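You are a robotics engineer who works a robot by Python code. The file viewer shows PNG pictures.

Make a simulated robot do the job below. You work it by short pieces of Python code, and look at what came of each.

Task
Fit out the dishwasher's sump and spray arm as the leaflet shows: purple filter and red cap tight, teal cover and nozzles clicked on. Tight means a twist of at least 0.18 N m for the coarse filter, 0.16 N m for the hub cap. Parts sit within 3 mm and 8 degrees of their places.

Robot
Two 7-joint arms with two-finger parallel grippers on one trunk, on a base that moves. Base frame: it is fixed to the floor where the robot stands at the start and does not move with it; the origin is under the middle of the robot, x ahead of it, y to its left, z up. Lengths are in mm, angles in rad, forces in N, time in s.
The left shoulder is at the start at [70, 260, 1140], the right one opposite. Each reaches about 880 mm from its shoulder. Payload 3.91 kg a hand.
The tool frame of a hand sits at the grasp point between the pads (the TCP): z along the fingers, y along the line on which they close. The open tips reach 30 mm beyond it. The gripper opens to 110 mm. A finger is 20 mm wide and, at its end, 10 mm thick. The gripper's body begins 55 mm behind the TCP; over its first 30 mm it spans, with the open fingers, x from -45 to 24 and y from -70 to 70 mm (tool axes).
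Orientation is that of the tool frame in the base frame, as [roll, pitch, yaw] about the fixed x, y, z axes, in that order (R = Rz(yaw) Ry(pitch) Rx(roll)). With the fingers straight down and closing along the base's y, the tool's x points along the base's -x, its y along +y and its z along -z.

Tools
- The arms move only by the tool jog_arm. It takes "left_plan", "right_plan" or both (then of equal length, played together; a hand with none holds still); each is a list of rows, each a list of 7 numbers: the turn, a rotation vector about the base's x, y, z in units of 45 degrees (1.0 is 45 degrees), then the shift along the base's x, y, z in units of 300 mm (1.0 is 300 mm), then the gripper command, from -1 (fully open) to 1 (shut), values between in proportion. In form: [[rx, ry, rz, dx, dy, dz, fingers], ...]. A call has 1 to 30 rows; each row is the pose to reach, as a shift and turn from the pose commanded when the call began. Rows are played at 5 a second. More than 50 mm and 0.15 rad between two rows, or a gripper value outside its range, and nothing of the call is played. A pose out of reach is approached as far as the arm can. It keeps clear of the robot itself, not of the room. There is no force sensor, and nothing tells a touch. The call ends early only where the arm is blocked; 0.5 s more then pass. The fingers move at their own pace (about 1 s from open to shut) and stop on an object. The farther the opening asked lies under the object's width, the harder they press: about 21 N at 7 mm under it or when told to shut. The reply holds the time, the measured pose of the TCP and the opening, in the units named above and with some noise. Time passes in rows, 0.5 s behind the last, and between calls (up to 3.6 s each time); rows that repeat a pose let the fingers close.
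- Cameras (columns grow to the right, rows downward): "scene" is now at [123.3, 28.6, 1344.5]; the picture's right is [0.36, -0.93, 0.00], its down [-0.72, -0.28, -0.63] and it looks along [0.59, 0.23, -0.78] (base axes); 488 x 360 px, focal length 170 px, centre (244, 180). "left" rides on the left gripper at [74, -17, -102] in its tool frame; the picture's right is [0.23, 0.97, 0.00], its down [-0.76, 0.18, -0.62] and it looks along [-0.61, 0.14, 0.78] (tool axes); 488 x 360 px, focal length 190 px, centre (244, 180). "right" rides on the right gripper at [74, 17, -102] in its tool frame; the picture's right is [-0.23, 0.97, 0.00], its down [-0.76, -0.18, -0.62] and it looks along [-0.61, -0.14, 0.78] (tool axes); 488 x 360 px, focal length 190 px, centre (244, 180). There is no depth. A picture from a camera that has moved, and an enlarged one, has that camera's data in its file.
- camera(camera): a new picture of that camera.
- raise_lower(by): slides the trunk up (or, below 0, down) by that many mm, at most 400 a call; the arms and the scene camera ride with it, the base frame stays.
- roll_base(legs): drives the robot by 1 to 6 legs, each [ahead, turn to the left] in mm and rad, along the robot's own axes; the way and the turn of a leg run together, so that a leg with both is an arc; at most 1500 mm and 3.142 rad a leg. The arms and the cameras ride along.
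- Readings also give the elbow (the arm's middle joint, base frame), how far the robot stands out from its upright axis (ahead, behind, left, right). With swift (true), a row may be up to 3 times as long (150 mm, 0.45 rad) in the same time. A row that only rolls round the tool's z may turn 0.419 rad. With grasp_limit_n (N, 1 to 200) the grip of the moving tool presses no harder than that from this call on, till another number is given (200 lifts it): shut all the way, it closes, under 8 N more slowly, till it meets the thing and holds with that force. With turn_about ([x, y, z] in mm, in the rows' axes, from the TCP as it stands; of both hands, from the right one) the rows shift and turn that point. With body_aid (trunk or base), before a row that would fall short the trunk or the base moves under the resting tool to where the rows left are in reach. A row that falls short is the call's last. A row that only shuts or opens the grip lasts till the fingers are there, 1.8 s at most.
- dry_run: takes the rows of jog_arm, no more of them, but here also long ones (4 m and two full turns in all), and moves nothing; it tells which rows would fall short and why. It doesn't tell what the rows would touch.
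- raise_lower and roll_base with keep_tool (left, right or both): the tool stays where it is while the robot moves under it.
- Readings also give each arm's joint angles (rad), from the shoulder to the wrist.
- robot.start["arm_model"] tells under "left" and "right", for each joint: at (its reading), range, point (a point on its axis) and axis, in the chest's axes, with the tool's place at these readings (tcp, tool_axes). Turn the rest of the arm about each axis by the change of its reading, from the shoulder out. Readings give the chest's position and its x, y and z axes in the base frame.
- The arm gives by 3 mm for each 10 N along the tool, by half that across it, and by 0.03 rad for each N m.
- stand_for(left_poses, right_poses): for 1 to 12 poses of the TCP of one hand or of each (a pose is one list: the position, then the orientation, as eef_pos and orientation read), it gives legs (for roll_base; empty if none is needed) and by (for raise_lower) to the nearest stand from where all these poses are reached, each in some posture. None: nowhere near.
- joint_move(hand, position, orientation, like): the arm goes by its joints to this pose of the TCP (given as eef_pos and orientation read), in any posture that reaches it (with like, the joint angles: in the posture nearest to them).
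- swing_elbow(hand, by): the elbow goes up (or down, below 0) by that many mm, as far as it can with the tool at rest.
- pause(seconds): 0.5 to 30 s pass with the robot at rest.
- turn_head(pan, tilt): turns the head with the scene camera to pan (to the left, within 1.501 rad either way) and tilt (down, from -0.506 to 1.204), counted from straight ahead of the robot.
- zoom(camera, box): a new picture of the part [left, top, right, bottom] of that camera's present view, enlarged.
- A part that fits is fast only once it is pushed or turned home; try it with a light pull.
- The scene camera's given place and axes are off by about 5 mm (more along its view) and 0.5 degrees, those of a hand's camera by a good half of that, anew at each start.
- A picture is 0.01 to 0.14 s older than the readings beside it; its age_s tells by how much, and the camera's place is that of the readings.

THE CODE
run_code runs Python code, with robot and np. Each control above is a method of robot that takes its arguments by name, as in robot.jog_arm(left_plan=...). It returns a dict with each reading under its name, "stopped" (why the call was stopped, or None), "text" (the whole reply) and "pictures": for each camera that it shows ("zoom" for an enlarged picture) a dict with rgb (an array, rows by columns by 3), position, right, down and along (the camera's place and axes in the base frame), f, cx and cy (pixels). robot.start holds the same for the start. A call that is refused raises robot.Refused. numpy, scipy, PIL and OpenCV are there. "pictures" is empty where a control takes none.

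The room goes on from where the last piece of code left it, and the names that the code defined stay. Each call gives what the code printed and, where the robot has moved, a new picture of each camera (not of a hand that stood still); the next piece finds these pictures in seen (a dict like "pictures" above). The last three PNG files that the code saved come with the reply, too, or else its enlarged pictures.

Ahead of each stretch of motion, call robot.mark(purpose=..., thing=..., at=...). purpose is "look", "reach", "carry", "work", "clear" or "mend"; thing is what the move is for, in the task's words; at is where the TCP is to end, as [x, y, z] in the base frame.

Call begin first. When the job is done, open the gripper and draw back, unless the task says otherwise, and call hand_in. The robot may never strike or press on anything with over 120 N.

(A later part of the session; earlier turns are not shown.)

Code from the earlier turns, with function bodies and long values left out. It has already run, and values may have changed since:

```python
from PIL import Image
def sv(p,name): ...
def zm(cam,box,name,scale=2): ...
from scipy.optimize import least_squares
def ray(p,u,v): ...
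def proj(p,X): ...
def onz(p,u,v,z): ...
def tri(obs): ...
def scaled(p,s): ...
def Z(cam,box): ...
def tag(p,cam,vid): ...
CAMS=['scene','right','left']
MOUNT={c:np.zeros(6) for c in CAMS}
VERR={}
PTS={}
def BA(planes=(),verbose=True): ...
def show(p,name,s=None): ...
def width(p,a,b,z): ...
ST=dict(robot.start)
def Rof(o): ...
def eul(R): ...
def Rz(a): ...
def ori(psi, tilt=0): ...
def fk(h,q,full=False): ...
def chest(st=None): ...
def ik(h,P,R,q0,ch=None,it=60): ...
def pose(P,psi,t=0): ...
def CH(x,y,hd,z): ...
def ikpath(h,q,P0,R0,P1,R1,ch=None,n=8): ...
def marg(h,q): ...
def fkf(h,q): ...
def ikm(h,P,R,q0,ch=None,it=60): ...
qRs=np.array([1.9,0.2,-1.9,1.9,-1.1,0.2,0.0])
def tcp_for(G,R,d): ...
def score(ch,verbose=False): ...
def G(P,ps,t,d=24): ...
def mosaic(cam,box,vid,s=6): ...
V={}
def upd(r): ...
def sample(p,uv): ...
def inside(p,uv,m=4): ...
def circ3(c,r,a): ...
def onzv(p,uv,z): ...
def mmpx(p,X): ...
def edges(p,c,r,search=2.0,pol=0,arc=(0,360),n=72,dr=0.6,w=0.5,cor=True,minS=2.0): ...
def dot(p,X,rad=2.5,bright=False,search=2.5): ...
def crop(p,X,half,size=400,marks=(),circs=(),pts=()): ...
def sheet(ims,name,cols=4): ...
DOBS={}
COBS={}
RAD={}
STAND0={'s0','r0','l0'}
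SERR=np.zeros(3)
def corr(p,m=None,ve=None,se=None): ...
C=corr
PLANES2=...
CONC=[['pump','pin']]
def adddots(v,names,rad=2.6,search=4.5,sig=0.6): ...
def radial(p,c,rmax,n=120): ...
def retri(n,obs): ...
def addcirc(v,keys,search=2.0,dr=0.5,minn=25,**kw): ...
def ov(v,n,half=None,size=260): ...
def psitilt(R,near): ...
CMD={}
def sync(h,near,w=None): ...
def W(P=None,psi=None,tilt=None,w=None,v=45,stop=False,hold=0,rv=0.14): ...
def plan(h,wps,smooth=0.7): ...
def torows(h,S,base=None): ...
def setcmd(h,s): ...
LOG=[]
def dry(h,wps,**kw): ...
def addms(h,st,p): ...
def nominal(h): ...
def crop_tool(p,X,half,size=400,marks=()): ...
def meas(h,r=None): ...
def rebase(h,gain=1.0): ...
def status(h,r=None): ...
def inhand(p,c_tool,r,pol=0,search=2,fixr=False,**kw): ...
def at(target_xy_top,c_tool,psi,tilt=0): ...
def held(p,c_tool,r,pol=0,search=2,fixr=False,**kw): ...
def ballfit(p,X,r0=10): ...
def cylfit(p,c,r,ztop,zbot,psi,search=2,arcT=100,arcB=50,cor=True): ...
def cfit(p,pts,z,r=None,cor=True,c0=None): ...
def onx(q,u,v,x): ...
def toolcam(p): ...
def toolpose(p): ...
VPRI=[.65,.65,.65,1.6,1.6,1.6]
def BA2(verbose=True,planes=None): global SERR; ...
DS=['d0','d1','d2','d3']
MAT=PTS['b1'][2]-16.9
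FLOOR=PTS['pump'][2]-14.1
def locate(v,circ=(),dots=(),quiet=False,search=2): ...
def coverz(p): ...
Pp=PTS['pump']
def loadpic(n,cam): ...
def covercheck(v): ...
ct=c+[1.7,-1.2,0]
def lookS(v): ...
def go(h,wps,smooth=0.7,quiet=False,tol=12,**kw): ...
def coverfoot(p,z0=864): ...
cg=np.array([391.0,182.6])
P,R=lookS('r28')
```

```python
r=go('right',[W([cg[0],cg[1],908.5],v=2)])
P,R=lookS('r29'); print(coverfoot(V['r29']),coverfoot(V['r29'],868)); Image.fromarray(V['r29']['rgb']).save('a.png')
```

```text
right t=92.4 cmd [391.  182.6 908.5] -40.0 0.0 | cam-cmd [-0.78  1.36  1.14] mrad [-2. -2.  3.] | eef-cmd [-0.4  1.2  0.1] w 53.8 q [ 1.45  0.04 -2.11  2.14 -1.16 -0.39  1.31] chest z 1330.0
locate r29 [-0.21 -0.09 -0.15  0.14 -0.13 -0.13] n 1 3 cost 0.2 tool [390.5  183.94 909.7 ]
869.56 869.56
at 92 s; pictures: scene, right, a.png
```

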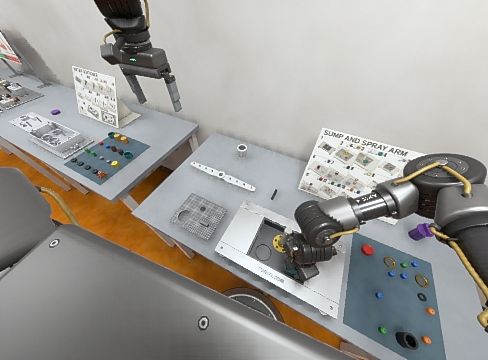

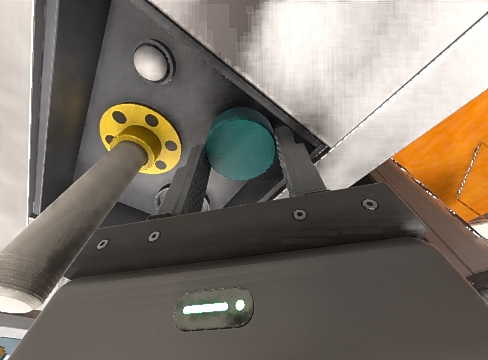

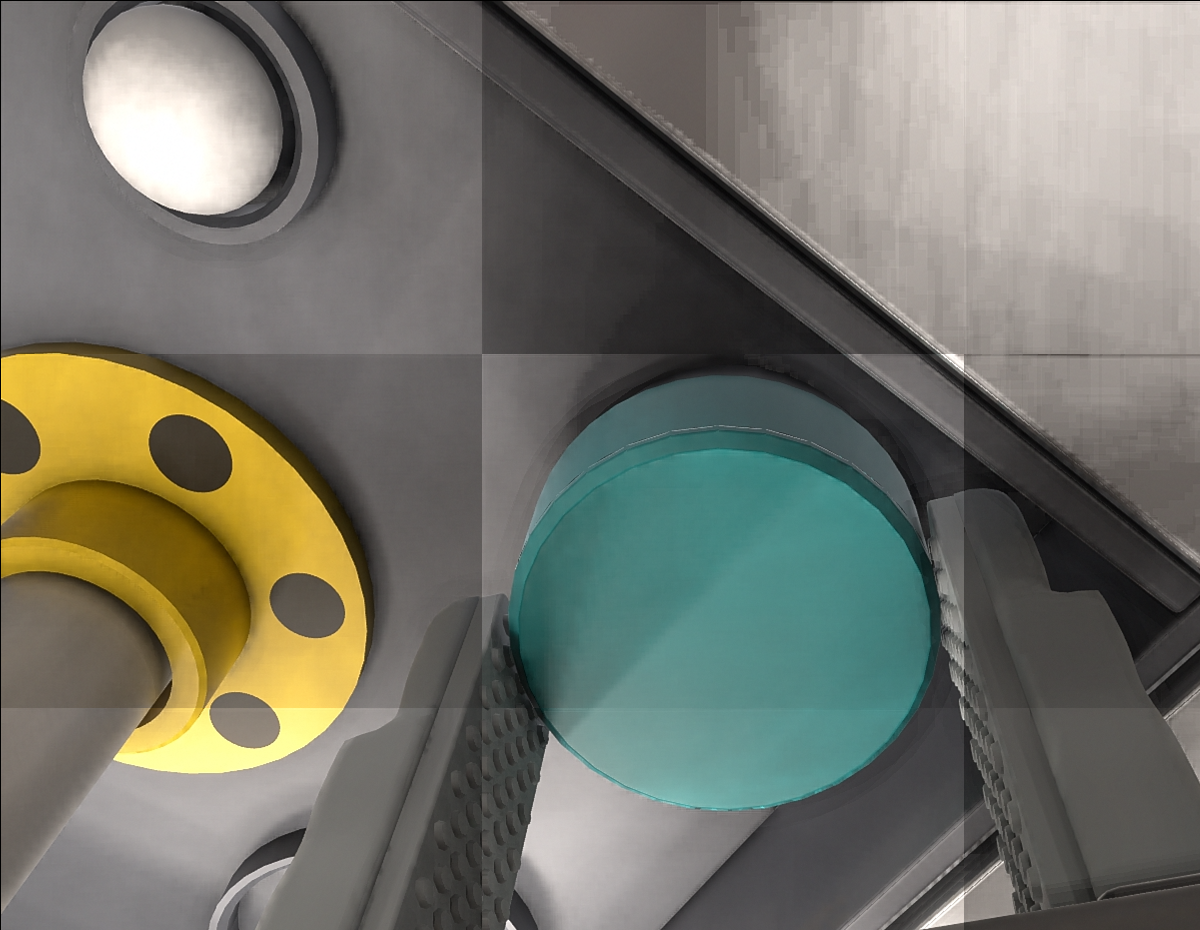

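```python
def coverfit(v,z0=863.5):
    p=V[v]; q=corr(p)
    A=edges(p,[Pp[0],Pp[1],z0],26.82,search=1.5,arc=(-40-60,-40+60),n=50,dr=.1)
    Bq=edges(p,[Pp[0],Pp[1],z0+18.5],26.82,search=1.5,arc=(140-50,140+50),n=50,dr=.1)
    def f(x): return np.r_[np.linalg.norm(onzv(q,A,x[2])[:,:2]-x[:2],axis=1),np.linalg.norm(onzv(q,Bq,x[2]+18.5)[:,:2]-x[:2],axis=1)]-26.82
    s=least_squares(f,[Pp[0],Pp[1],z0],loss='cauchy',f_scale=.1); s2=least_squares(lambda x:f([x[0],x[1],z0]),Pp[:2],loss='cauchy',f_scale=.1)
    return s.x-[Pp[0],Pp[1],0],s2.x-Pp[:2]
for v in ('r20','r21','r23','r24','r26','r27','r28'): print(v,*coverfit(v))
ims=[]
for v,c0,z in (('r16',[500.1,-72.9],MAT),('r27',Pp,863.4)):
    p=V[v]; ps=-90 if v=='r16' else -40; d=np.array([np.cos(np.radians(ps)),np.sin(np.radians(ps))])*26.82
    X=np.r_[np.array(c0[:2])+d,z]
    ims.append(crop(p,X+[0,0,12],9,600,marks=[X+[0,0,h] for h in (0,5,10,15,17,20)]))
p=V['r6']; ims.append(crop(p,[Pp[0]+15,Pp[1]-17.6,862],10,600,marks=[[Pp[0]+23.4*np.cos(-.855),Pp[1]+23.4*np.sin(-.855),FLOOR+h] for h in (0,5,10,13)]))
sheet(ims,'a.png',3)
```

```text
r20 [  0.04   0.04 863.91] [-0.07  0.16]
r21 [  0.06  -0.26 864.09] [-0.05 -0.09]
r23 [  0.07  -0.24 864.23] [-0.06 -0.03]
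r24 [  0.03  -0.26 864.43] [-0.13  0.03]
r26 [  0.01  -0.38 864.35] [-0.11 -0.14]
r27 [  0.05  -0.28 864.17] [-0.04 -0.09]
r28 [  0.76   0.07 864.63] [0.59 0.4 ]
at 92 s; pictures: a.png
```

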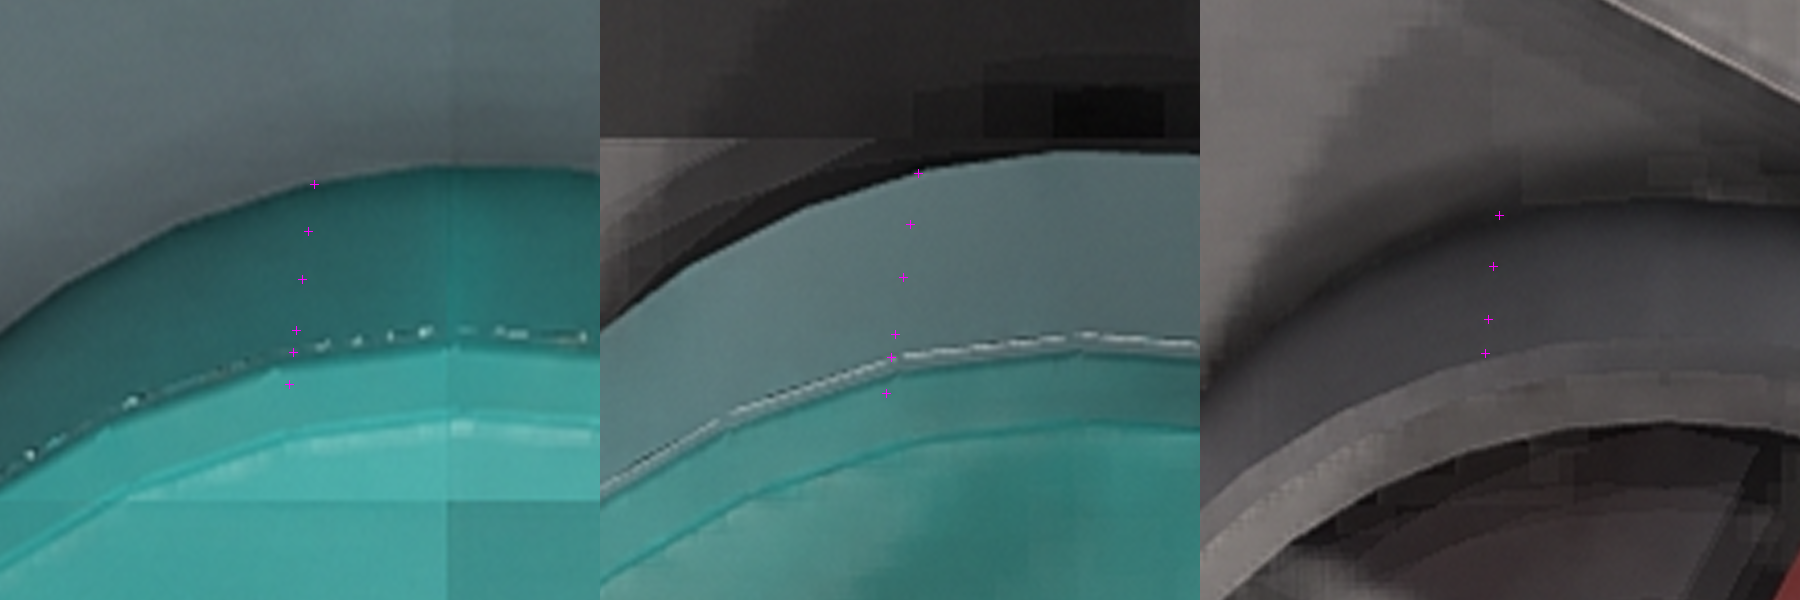

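```python
robot.mark(purpose='mend',thing='teal cover: lift well clear before pressing it home again',at=[391,182.6,960])
r=go('right',[W(hold=1),W([cg[0],cg[1],962],v=15,hold=2)],grasp_limit_n=200)
V['r30']=mosaic('right',[120,30,320,200],'r30');Image.fromarray(V['r30']['rgb']).save('a.png')
P,R=locate('r30',[('seat',1),('pump',0,(-110,30))],[(n,6.3) for n in DS])
zm('scene',[270,245,310,290],'b.png')
print(PTS['imp'],MAT,FLOOR)
```

```text
right t=94.5 cmd [391.  182.6 962. ] -40.0 0.0 | cam-cmd [0.47 1.61 0.03] mrad [-2. -2.  2.] | eef-cmd [ 0.   1.1 -0.6] w 52.6 q [ 1.57  0.03 -2.05  2.25 -1.19 -0.29  1.42] chest z 1331.3
locate r30 [-0.11 -0.02  1.14  0.06  1.01 -0.07] n 2 4 cost 4.3 tool [391.04 184.75 961.12]
[407.25 -76.07 864.55] 840.3822344363025 854.4217176530999
at 95 s; pictures: scene, right, a.png, b.png
```

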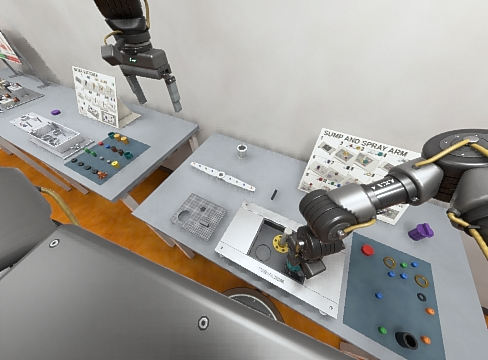

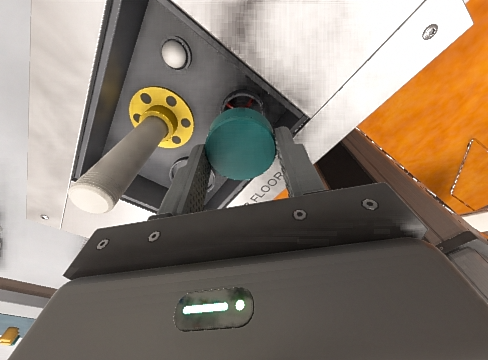

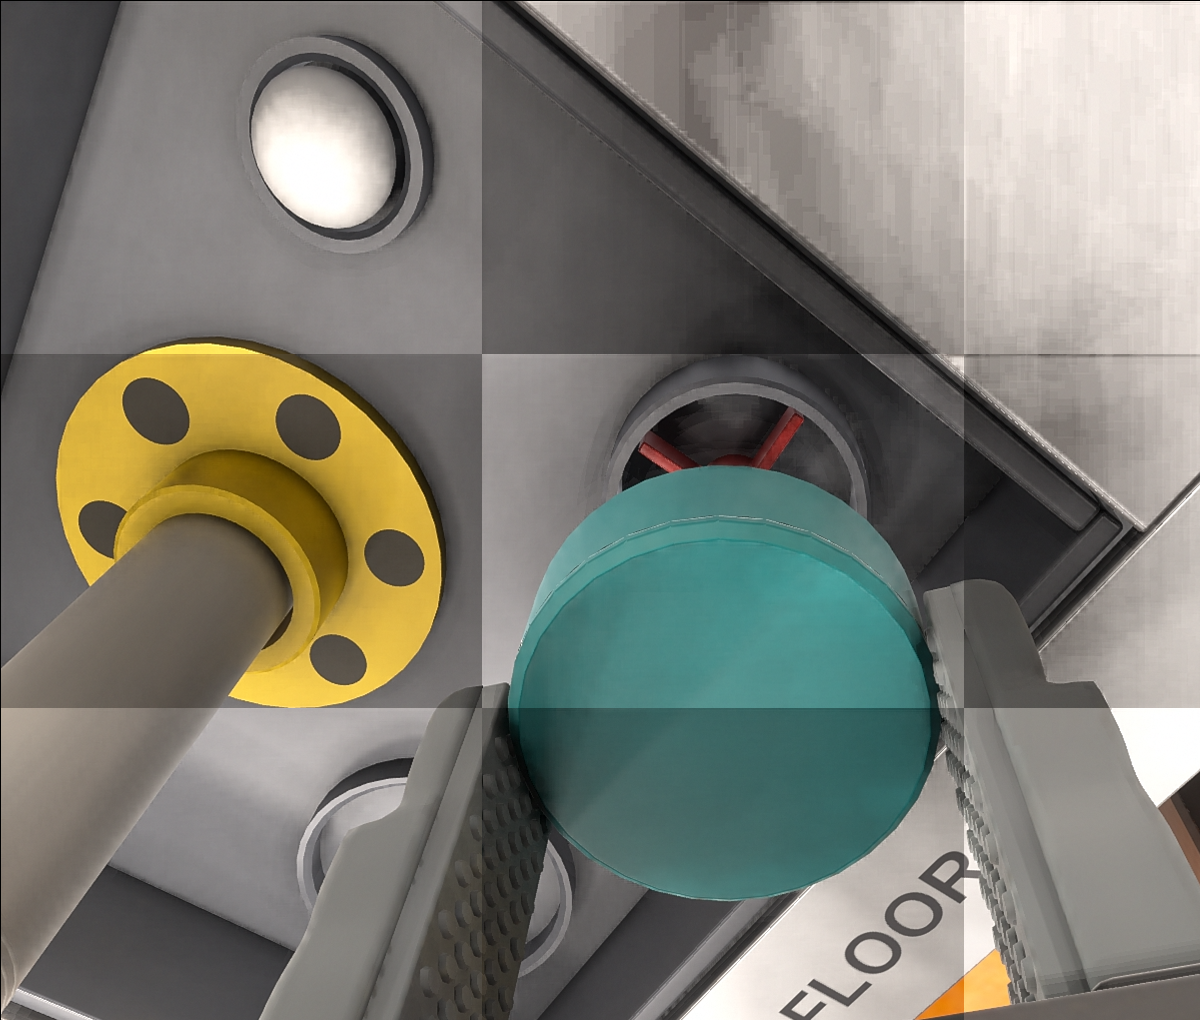

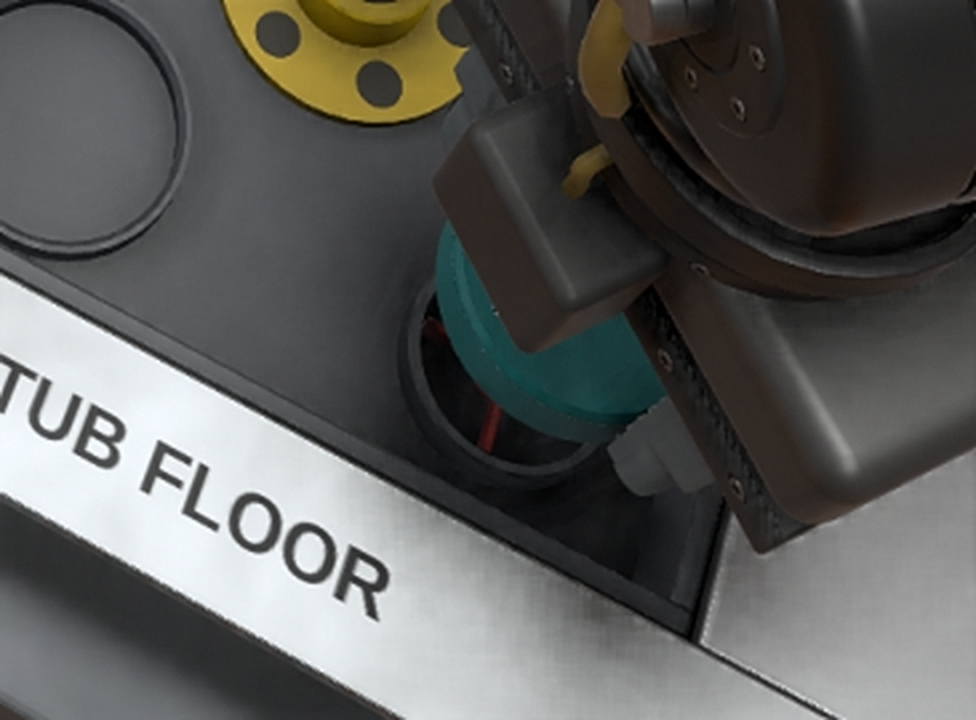

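```python
robot.mark(purpose='work',thing='teal cover: press home',at=[390.4,183.7,904])
cg=np.array([390.4,182.4])
r=go('right',[W([cg[0],cg[1],914],v=15),W([cg[0],cg[1],895.5],v=3,hold=3)])
P,R=lookS('r31'); print(coverfit('r31'))
r=go('right',[W([cg[0],cg[1],P[2]-1.4],v=4)],quiet=True)
r=go('right',[W(hold=6)],grasp_limit_n=1.0,quiet=True)
robot.mark(purpose='work',thing='teal cover: light pull to test the click',at=[390.4,183.7,908])
r=go('right',[W([cg[0],cg[1],P[2]+2.5],v=1.5)])
P,R=lookS('r32'); print(coverfit('r32'),coverfoot(V['r32'],866)); Image.fromarray(V['r32']['rgb']).save('a.png')
```

```text
right t=97.6 cmd [390.4 182.4 895.5] -40.0 0.0 | cam-cmd [-0.44  1.44  7.06] mrad [-6. -2.  5.] | eef-cmd [-0.4  1.9  5.8] w 52.6 q [ 1.43  0.04 -2.12  2.12 -1.16 -0.4   1.28] chest z 1332.6
locate r31 [-0.12  0.12 -0.61 -0.19 -0.38 -0.13] n 1 3 cost 0.8 tool [390.26 183.74 903.13]
(array([  0.03,  -0.18, 864.16]), array([-0.07,  0.03]))
right t=101.6 cmd [390.4  182.4  905.63] -40.0 0.0 | cam-cmd [ 0.72  0.62 -0.31] mrad [3. 5. 4.] | eef-cmd [ 1.   -0.6  -0.63] w 53.9 q [ 1.43  0.05 -2.12  2.13 -1.15 -0.4   1.28] chest z 1330.9
locate r32 [ 0.37  0.23  0.46 -0.35  0.41  0.2 ] n 1 3 cost 0.8 tool [390.47 183.17 905.13]
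(array([  0.05,  -0.51, 864.57]), array([-0.12, -0.19])) 863.25
at 102 s; pictures: scene, right, a.png
```

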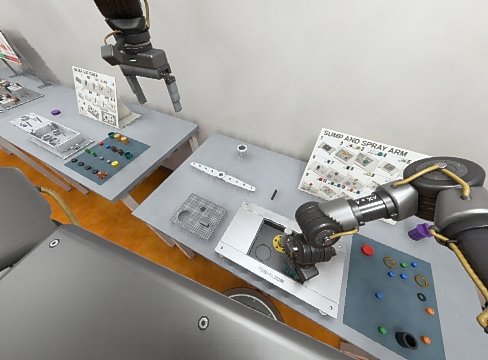

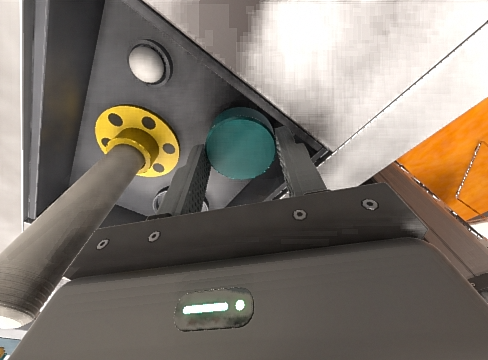

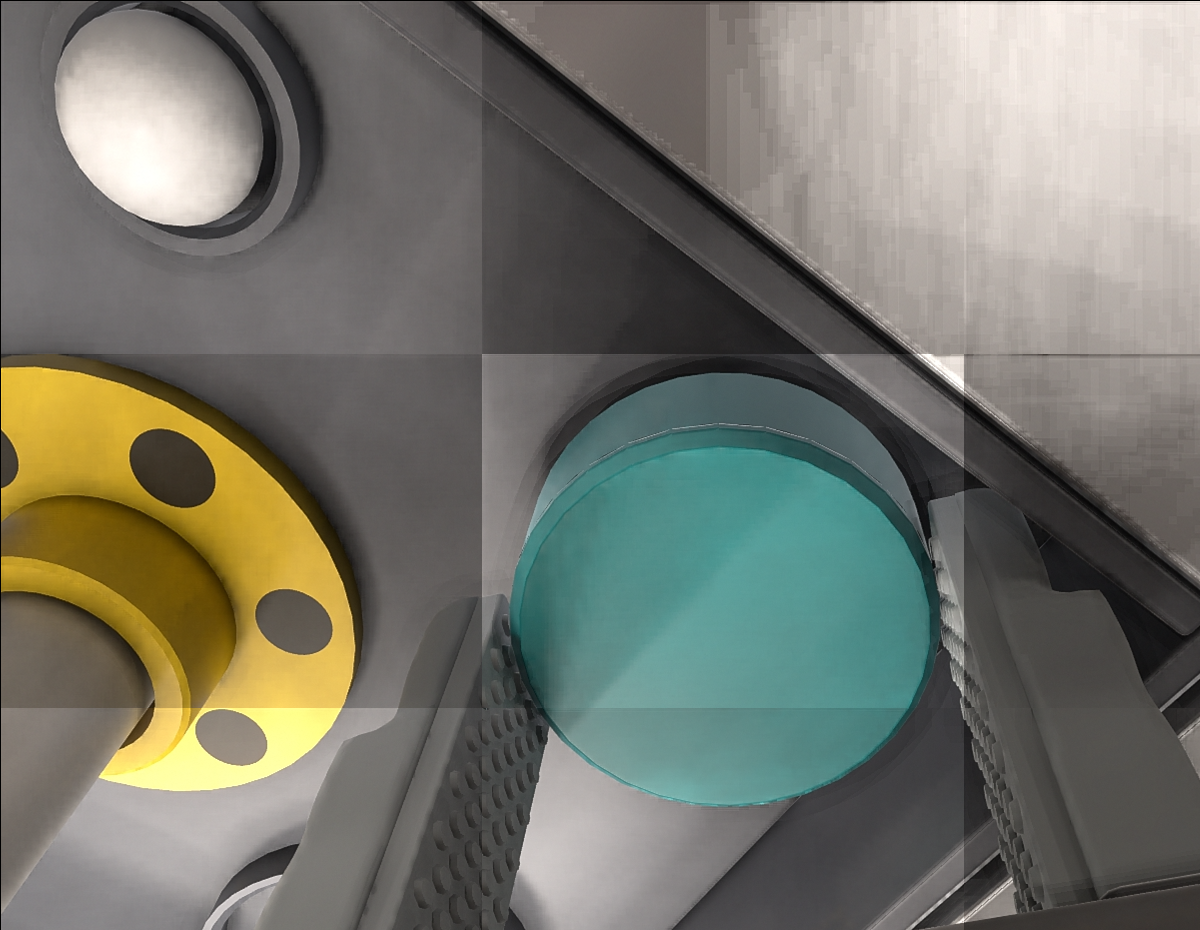

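```python
for v in ('r28','r29','r30','r31','r32'):
    p=V[v];P,R=toolpose(p); f=P+R@np.array([1.4,-.4,40]); 
    A=edges(p,f,26.82,search=1.5,arc=(-40-50,-40+50),n=50,dr=.1);Bq=edges(p,f+[0,0,18.5],26.82,search=1.5,arc=(140-50,140+50),n=50,dr=.1)
    tc=toolcam(p)
    def g(x): return np.r_[np.linalg.norm(onzv(tc,A,x[2])[:,:2]-x[:2],axis=1),np.linalg.norm(onzv(tc,Bq,x[2]-18.5)[:,:2]-x[:2],axis=1)]-26.82
    s=least_squares(g,[1.4,-.4,40],loss='cauchy',f_scale=.1).x; print(v,'in hand',s,'world',P+R@s)
```

```text
r28 in hand [ 1.39 -0.49 39.82] world [392.48 183.27 864.64]
r29 in hand [ 1.41 -0.53 39.83] world [392.02 183.35 869.81]
r30 in hand [ 1.4  -0.59 39.85] world [392.56 184.21 921.22]
r31 in hand [ 1.42 -0.53 38.93] world [391.77 183.01 864.2 ]
r32 in hand [ 1.46 -0.53 40.65] world [391.71 182.78 864.48]
at 102 s; pictures: none, as the robot has not moved
```

```python
def t2(a,b): return tri([(C(V['s0']),*a),(C(V['s1']),*b)])
for n,a,b in (('leafTL',(1007,36),(914,36)),('leafTR',(1689,119),(1635,226)),('leafBR',(1495,607),(1342,617)),('leafBL',(932,483),(765,402))): print(n,*t2(a,b))
Pu=PTS['purp']
sheet([crop(V[v],Pu+[0,0,-25],60,600,marks=[Pu]) for v in('s0','s1')]+[crop(V['l0'],PTS['mt'],40,600,marks=[PTS['mt']])],'a.png',3); print(Pu,PTS['mt'],PTS['mh'],PTS['mH'],PTS['micro'],PTS['hub'])
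```

```text
leafTL [ 903.37  269.55 1103.61] [0. 0.]
leafTR [ 910.19 -149.44 1103.96] [0.1 0.1]
leafBR [ 766.82 -154.41  840.78] [0.5 0.5]
leafBL [755.29 266.58 842.09] [0.5 0.5]
[ 738.52 -221.8   919.67] [379.31 555.28 871.24] [436.67 607.06 854.2 ] [371.74 657.7  854.22] [839.72 626.9  898.05] [640.41 642.71 862.2 ]
at 102 s; pictures: a.png
```

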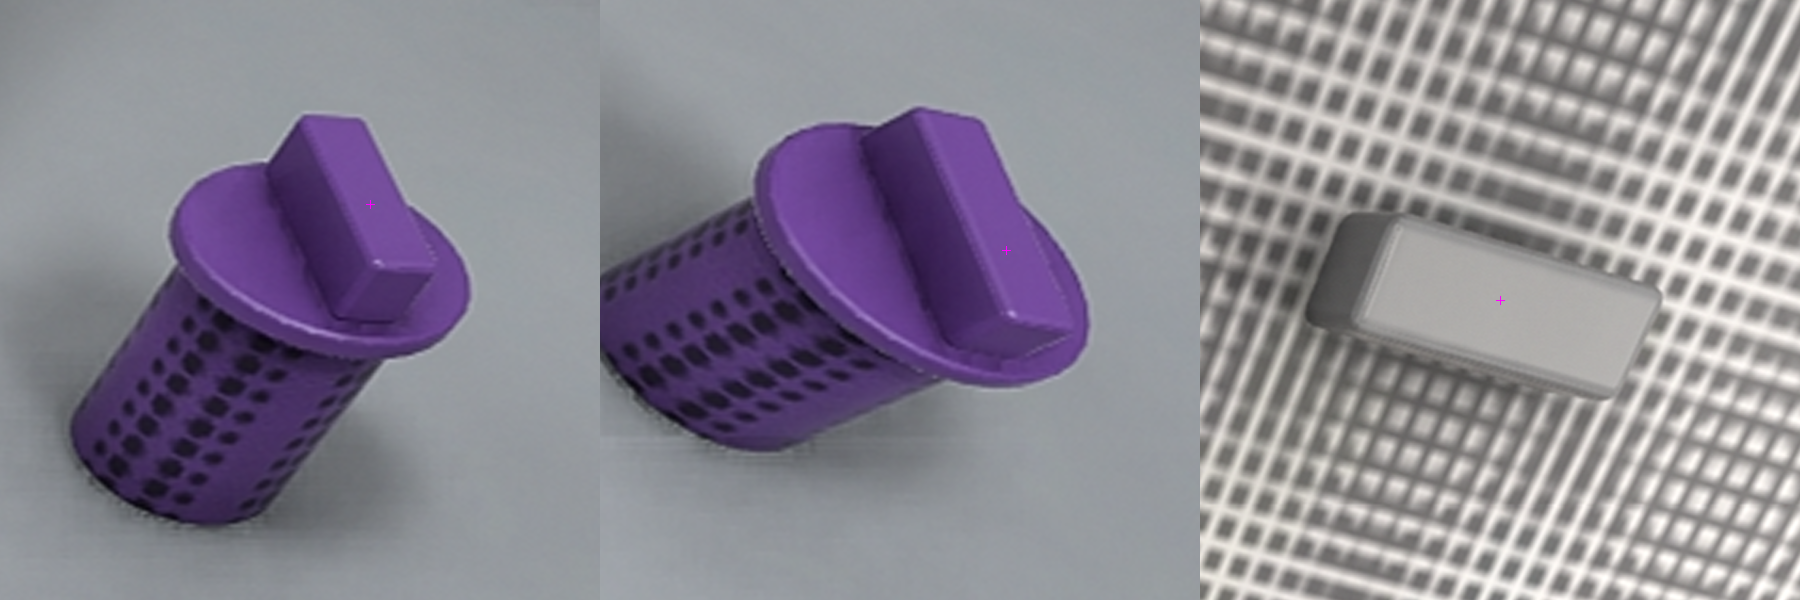

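```python
def uncrop(p,X,half,size,a):
    q=corr(p); return proj(q,X)+(np.array(a,float)+.5-size/2)*(2*half/mmpx(q,X)/size)
X=Pu+[0,0,-25]; cs=[]
for a,b in (((305,115),(318,107)),((360,119),(382,120)),((432,268),(475,327)),((377,262),(411,314))):
    P_,e=tri([(C(V['s0']),*uncrop(V['s0'],X,60,600,a)),(C(V['s1']),*uncrop(V['s1'],X,60,600,b))]); cs.append(P_); print(P_,e)
cs=np.array(cs); d=(cs[0]+cs[1]-cs[2]-cs[3])/2; print(cs.mean(0),np.linalg.norm(d),np.degrees(np.arctan2(d[1],d[0])),np.linalg.norm(cs[0]-cs[1]))
PTS['purp']=cs.mean(0); ang=np.degrees(np.arctan2(d[1],d[0]))
Fr=PTS['fring']
for ps in (ang-180,ang,ang+180):
    print(ps,ikm('right',PTS['purp']+[0,0,15],ori(ps),qRs)[:2])
print(ikm('right',[Fr[0],Fr[1],955],ori(0),qRs)[:2],ikm('right',[Fr[0],Fr[1],1030],ori(0),qRs)[:2])
print(ikm('left',[379,555,1000],ori(90),qRs),ikm('left',[400.5,191,935],ori(90),qRs),ikm('left',[400.5,191,1040],ori(90),qRs))
```

```text
[ 771.04 -214.46  914.19] [0. 0.]
[ 772.78 -224.52  915.  ] [0.2 0.2]
[ 730.66 -235.24  914.53] [0.4 0.4]
[ 728.1  -225.    914.67] [0.1 0.1]
[ 750.64 -224.8   914.6 ] 43.835678478709525 14.035678730512025 10.244589480243993
-165.96432126948798 (array([ 1.66,  0.44, -3.23,  0.91,  0.06,  0.73, -3.67]), np.float64(2.9940627024658272e-12))
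14.035678730512025 (array([ 1.44,  0.56, -2.2 ,  0.54, -1.07,  0.52, -1.54]), np.float64(2.761248625561328e-10))
194.03567873051202 (array([ 1.66,  0.44, -3.23,  0.91,  0.06,  0.73, -3.67]), np.float64(2.9187250287697678e-12))
(array([ 1.59, -0.22, -2.02,  1.94, -1.13, -0.14,  0.68]), np.float64(2.300552380720267e-10)) (array([ 1.81, -0.21, -1.95,  2.06, -1.09,  0.02,  0.78]), np.float64(1.924113469975699e-10))
(array([ 1.77,  0.76, -2.21,  2.42, -1.12, -0.26,  1.43]), np.float64(6.72844376390441e-10), array([ 366.09,  764.35, 1370.16])) (array([ 1.5 , -0.3 , -1.99,  1.79, -1.19, -0.15,  1.95]), np.float64(1.7775068295317749e-10), array([ 474.21,  393.62, 1291.42])) (array([ 1.81, -0.29, -1.89,  1.95, -1.13,  0.07,  2.1 ]), np.float64(6.442660941271298e-10), array([ 468.68,  394.38, 1403.66]))
at 102 s; pictures: none, as the robot has not moved
```

```python
robot.mark(purpose='clear',thing='teal cover',at=[390.4,182.4,985])
c=CMD['right']['P'].copy()
r=go('right',[W(w=60)],quiet=True)
Pu=PTS['purp']; hov=np.array([Pu[0],Pu[1],972.])
wp=[W(c+[0,0,30],v=18),W(c+[0,-3,85],v=35),W([520,20,1005],psi=-15,w=50),W([700,-190,1000],psi=10,w=40),W(hov,psi=14,v=25)]
if dry('right',wp):
    robot.mark(purpose='reach',thing='purple coarse filter',at=[float(x) for x in hov])
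    r=go('right',wp,grasp_limit_n=200)
    V['s3']=mosaic('scene',[170,185,330,300],'s3');Image.fromarray(V['s3']['rgb']).save('a.png')
    V['r33']=mosaic('right',[190,70,300,180],'r33');Image.fromarray(V['r33']['rgb']).save('b.png')
```

```text
19 rows: every row is in reach
right t=107.1 cmd [ 750.64 -224.8   972.  ] 14.0 0.0 | cam-cmd [1.3  4.04 2.08] mrad [ 4.  4. -6.] | eef-cmd [-0.14  3.    2.3 ] w 40.0 q [ 1.56  0.6  -2.23  0.68 -1.11  0.5  -1.49] chest z 1331.1
at 107 s; pictures: scene, right, a.png, b.png
```

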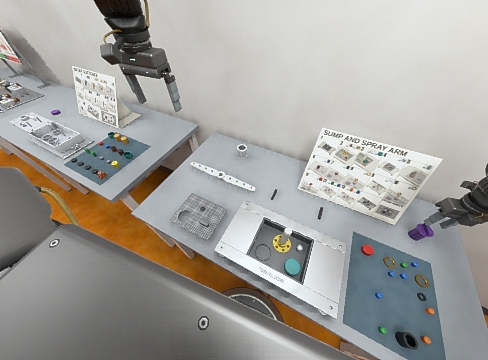

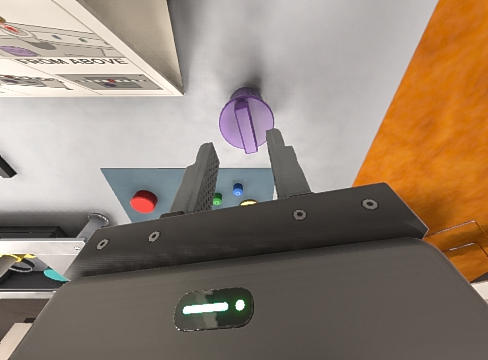

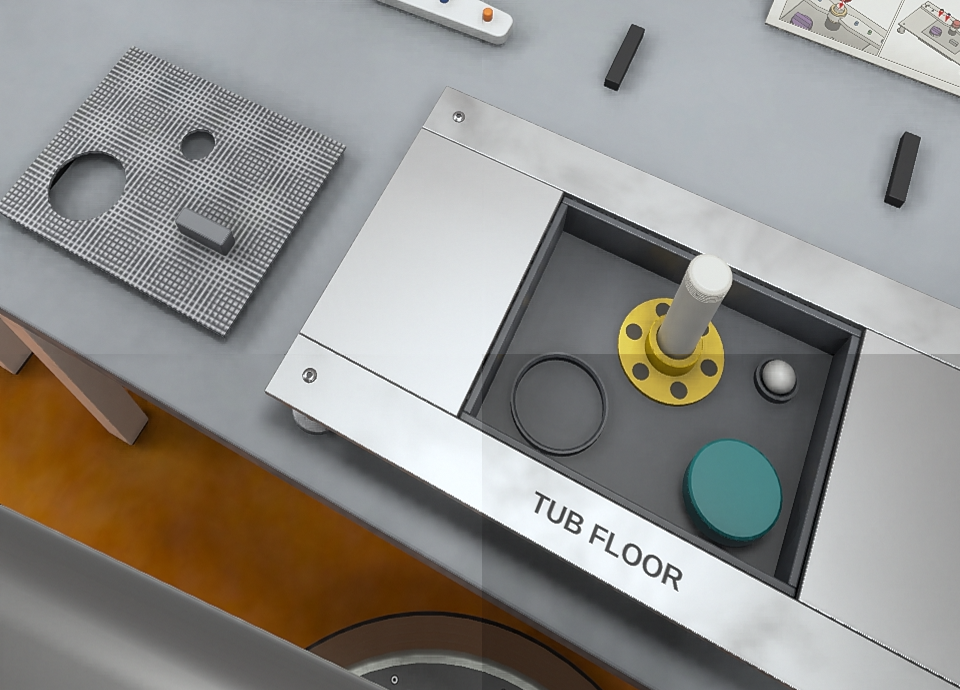

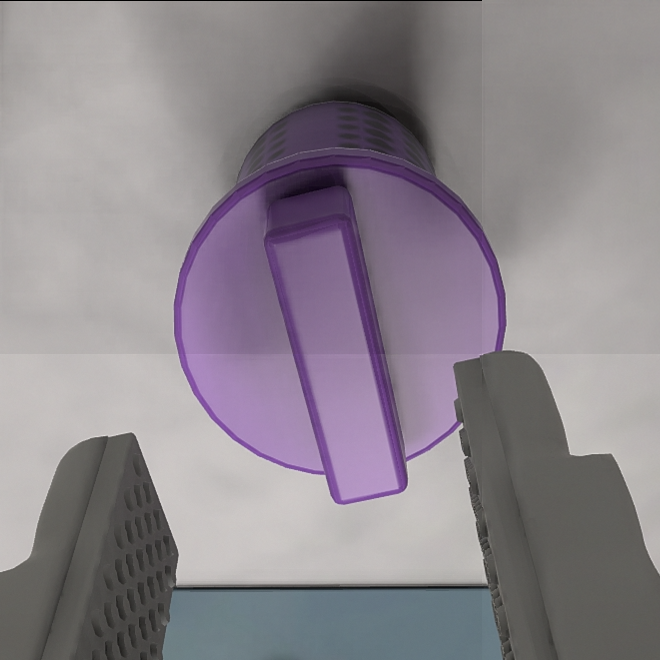

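```python
q,e,el=ikm('left',[380,556,980],ori(91),qRs); print(q,e,el)
robot.mark(purpose='reach',thing='mesh screen',at=[380,556,888])
r=upd(robot.joint_move(hand='left',position=[380,556,980],orientation=[float(x) for x in eul(ori(91))],like=[float(x) for x in q])); print(r['text'])
setcmd('left',np.array([380,556,980,91,0,110.])); status('left')
V['l2']=mosaic('left',[60,0,460,200],'l2');Image.fromarray(V['l2']['rgb']).resize((1600,800),Image.LANCZOS).save('a.png')
```

```text
[ 1.7   0.76 -2.19  2.38 -1.12 -0.3   1.41] 3.013033985215427e-10 [ 366.67  765.69 1350.11]
time: 112.2
left_eef_pos: [379.8, 555.1, 981.3]
left_orientation: [3.139, 0.0, 1.588]
left_gripper_width: 109.9
left_joint angles: [1.634, 0.778, -2.136, 2.36, -1.154, -0.332, 1.391]
left_elbow: [361.2, 768.4, 1343.0]
right_eef_pos: [751.1, -221.0, 972.4]
right_orientation: [-3.137, 0.004, 0.24]
right_gripper_width: 40.0
right_joint angles: [1.531, 0.586, -2.238, 0.648, -1.087, 0.513, -1.487]
right_elbow: [521.1, -174.2, 1311.8]
trunk travel left (down, up): [-851.0, 89.0]
robot x, y, heading: [66.5, 223.0, 0.125]
stands out: [723.0, 284.0, 585.0, 582.0]
chest position: [71.4, 222.0, 1342.7]
chest axes: [[0.9923, 0.124, -0.0001], [-0.124, 0.9923, 0.0003], [0.0001, -0.0002, 1.0]]
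head pan, tilt: [0.37, 0.888]
left t=112.2 cmd [380. 556. 980.] 91.0 0.0 | cam-cmd [ 0.87 -0.31  0.65] mrad [ 1. -2. -1.] | eef-cmd [-0.2 -0.9  1.3] w 109.9 q [ 1.63  0.78 -2.14  2.36 -1.15 -0.33  1.39] chest z 1342.7
at 112 s; pictures: scene, left, a.png
```

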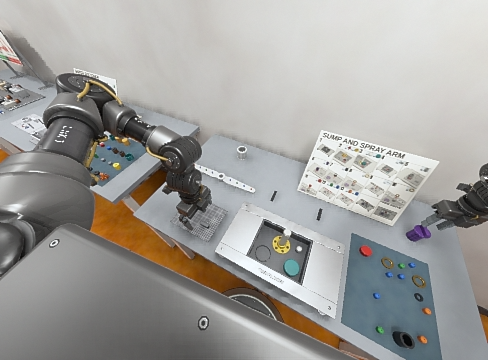

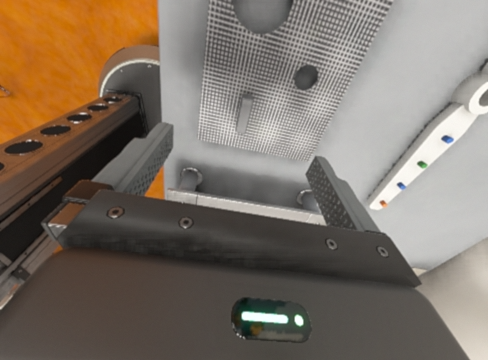

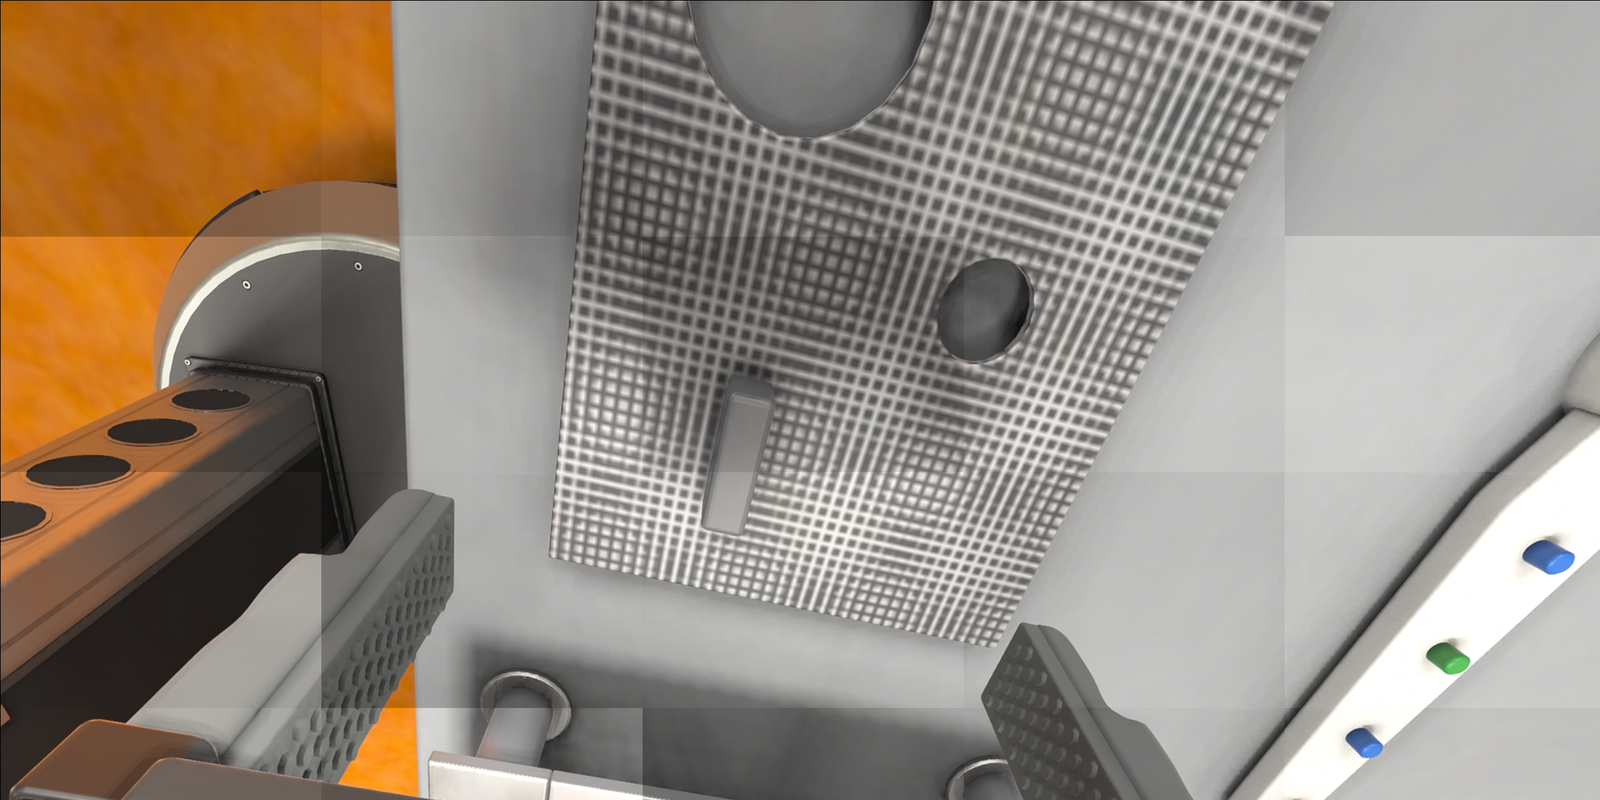

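```python
def BA2(verbose=True,planes=None,freeze=('right',)):
    global SERR
    planes=PLANES2 if planes is None else planes
    names=sorted(set(DOBS)|{k[0] for k in COBS}); cks=list(COBS)
    blocks=[('d',n,p,np.array([uv]),sg) for n,o in DOBS.items() for (p,uv,sg) in o.values()]+[('c',k,p,pts,1.0) for k,o in COBS.items() for (p,pts) in o.values()]
    vids=sorted({b[2]['vid'] for b in blocks}); vi={v:21+6*i for i,v in enumerate(vids)}
    o=21+6*len(vids); ni={n:o+3*i for i,n in enumerate(names)}; o+=3*len(names); ri={k:o+i for i,k in enumerate(cks)}
    x=np.concatenate([MOUNT[c] for c in CAMS]+[SERR]+[VERR.get(v,np.zeros(6)) for v in vids]+[PTS[n] for n in names]+[[RAD[k] for k in cks]])
    N=len(x); pri=np.r_[[3,3,6,6,6,6],[2,2,3,3.5,3.5,3.5]*2,[2,2,3],np.tile(VPRI,len(vids))]; mu=np.zeros(len(pri))
    for c in freeze: i=6*CAMS.index(c); pri[i:i+6]=1e-3; mu[i:i+6]=MOUNT[c]
    def res(b,y):
        p=b[2]; q=corr(p,y[0:6],y[6:12],y[12:15])
        if b[0]=='d': return (proj(q,y[15:18])-b[3][0])/b[4]
        X=onzv(q,b[3],y[17]); return (np.hypot(X[:,0]-y[15],X[:,1]-y[16])-y[18])/np.hypot(mmpx(q,y[15:18]),0.1)*0.45
    for it in range(5):
        H=np.zeros((N,N));g=np.zeros(N);info={}
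        H[np.arange(len(pri)),np.arange(len(pri))]+=1/pri**2;g[:len(pri)]+=(x[:len(pri)]-mu)/pri**2
        for n in names: H[ni[n]+2,ni[n]+2]+=1e-3
        for b in blocks:
            n=b[1] if b[0]=='d' else b[1][0]; ci=6*CAMS.index(b[2]['cam'])
            idx=np.r_[ci:ci+6,vi[b[2]['vid']]:vi[b[2]['vid']]+6,18:21,ni[n]:ni[n]+3]
            if b[0]=='c': idx=np.r_[idx,ri[b[1]]]
            y=x[idx];r=res(b,y);J=np.zeros((len(r),len(idx)))
            for j in range(len(idx)):
                if 6<=j<12: J[:,j]=J[:,j-6];continue
                if 12<=j<15 and b[2]['vid'] not in STAND0: continue
                y2=y.copy();y2[j]+=1e-3;J[:,j]=(res(b,y2)-r)/1e-3
            w=1/(1+(r/(1.5 if b[0]=='d' else .5)/(4 if it<2 else 1))**2)
            H[np.ix_(idx,idx)]+=J.T@(w[:,None]*J);g[idx]+=J.T@(w*r)
            info.setdefault(b[1],[]).append((b[2]['vid'],round(float(np.median(np.abs(r))),1)))
        for pl in planes:
            id_=[ni[n]+2 for n in pl if n in ni]
            if len(id_)>1: A=(np.eye(len(id_))-1/len(id_))/0.1**2;H[np.ix_(id_,id_)]+=A;g[id_]+=A@x[id_]
        for grp in CONC:
            for d in (0,1):
                id_=[ni[n]+d for n in grp if n in ni]
                if len(id_)>1: A=(np.eye(len(id_))-1/len(id_))/0.05**2;H[np.ix_(id_,id_)]+=A;g[id_]+=A@x[id_]
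        x=x-np.linalg.solve(H+1e-9*np.eye(N),g)
    sd=np.sqrt(np.diag(np.linalg.inv(H+1e-9*np.eye(N))))
    for i,c in enumerate(CAMS): MOUNT[c]=x[6*i:6*i+6].copy()
    SERR=x[18:21].copy()
    for v in vids: VERR[v]=x[vi[v]:vi[v]+6].copy()
    for n in names: PTS[n]=x[ni[n]:ni[n]+3].copy()
    for k in cks: RAD[k]=float(x[ri[k]])
    if verbose:
        for i,c in enumerate(CAMS):
            if c not in freeze: print(c,MOUNT[c],sd[6*i:6*i+6])
        for k,v in info.items():
            n=k if isinstance(k,str) else k[0]
            if verbose is True or n in verbose: print(k,PTS[n],sd[ni[n]:ni[n]+3],round(RAD[k],2) if k in RAD else '',' '.join(f'{a}:{b}' for a,b in v))
    return info
COBS.pop(('ptop',0),None)
PLANES2+= [['mh','mH'],['pegR1','pegR2','pegR3','pegR4','pegL2','pegL3','pegL4']]
for n,uv in dict(pegR1=(1548.5,557),pegR2=(1448,658),pegR3=(1364.5,742.5)).items(): DOBS[n]['l2']=(V['l2'],np.array(uv)*1.5+.7,3)
addcirc('l2',[('mh',0)],search=3,dr=.2); addcirc('l2',[('mH',0)],search=3,dr=.2,minn=15)
addcirc('s3',[('mh',0),('mH',0),('fring',1),('seat',1)],search=2,dr=.1); adddots('s3',['d1','d2','d3'],rad=6.3,search=2,sig=.8)
info=BA2(verbose=['mh','mH','pegR1','pegR2','m3','d1','fring','pipe','hub','micro'])
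ims=[crop_tool(V['l2'],[0,s*55,28],18,400,marks=[[10,s*55,30],[-10,s*55,30],[10,s*65,30]]) for s in(-1,1)]+[crop_tool(V['r0'],[0,s*55,28],18,400,marks=[[10,s*55,30],[-10,s*55,30],[10,s*65,30]]) for s in(-1,1)]
ims+=[ov('l2','mh',size=400),ov('l2','mH',size=400),crop(V['l2'],PTS['mt'],35,400,marks=[PTS['mt']]),crop(V['s3'],PTS['mt'],35,400,marks=[PTS['mt']])]
sheet(ims,'a.png',4)
```

```text
scene [-0.18 -2.68  5.99 -7.83  1.16  2.98] [0.69 0.79 0.6  1.35 1.2  1.17]
left [-0.89 -1.14 -1.24  2.    0.95 -2.93] [0.73 0.81 0.69 1.85 1.48 1.54]
pipe [457.6  241.93 984.43] [0.45 0.4  0.67]  s0:0.9 r0:0.2 l0:0.1 s1:0.7
pegR2 [640.77 547.45 861.25] [0.81 0.71 0.87]  s0:0.2 r0:0.4 l0:0.2 s1:0.2 l2:0.3
pegR1 [640.59 587.36 861.25] [0.81 0.74 0.87]  s0:0.3 r0:0.1 l0:0.4 s1:0.1 l2:0.4
m3 [487.55 508.11 852.8 ] [0.86 1.02 1.52]  s0:0.2 l0:0.8 s1:1.8
d1 [458.37 216.98 860.06] [0.29 0.4  0.65]  r18:0.1 r19:0.1 s3:0.1
('fring', 1) [393.65 293.05 862.91] [0.28 0.32 0.55] 30.41 s0:0.1 s1:0.1 r0:0.1 r1:0.0 r9:0.1 r10:0.2 s3:0.1
('hub', 0) [640.59 642.72 862.13] [0.66 0.68 0.92] 12.1 s0:0.0 s1:0.1 l1:0.1 r1:0.0
('mh', 0) [436.78 606.97 854.36] [0.44 0.54 0.78] 12.81 s0:0.2 s1:0.1 l0:0.1 l1:0.2 r1:0.1 l2:0.2 s3:0.1
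('mH', 0) [371.81 657.65 854.36] [0.46 0.59 0.79] 27.83 s0:0.2 s1:0.1 l0:0.2 l1:0.1 r1:0.1 s3:0.1
('micro', 0) [840.07 626.95 897.87] [1.12 0.82 1.06] 21.74 s1:0.1 l1:0.0 s0:0.1
('micro', 1) [840.07 626.95 897.87] [1.12 0.82 1.06] 27.16 s1:0.1 l1:0.1 s0:0.1
at 112 s; pictures: a.png
```

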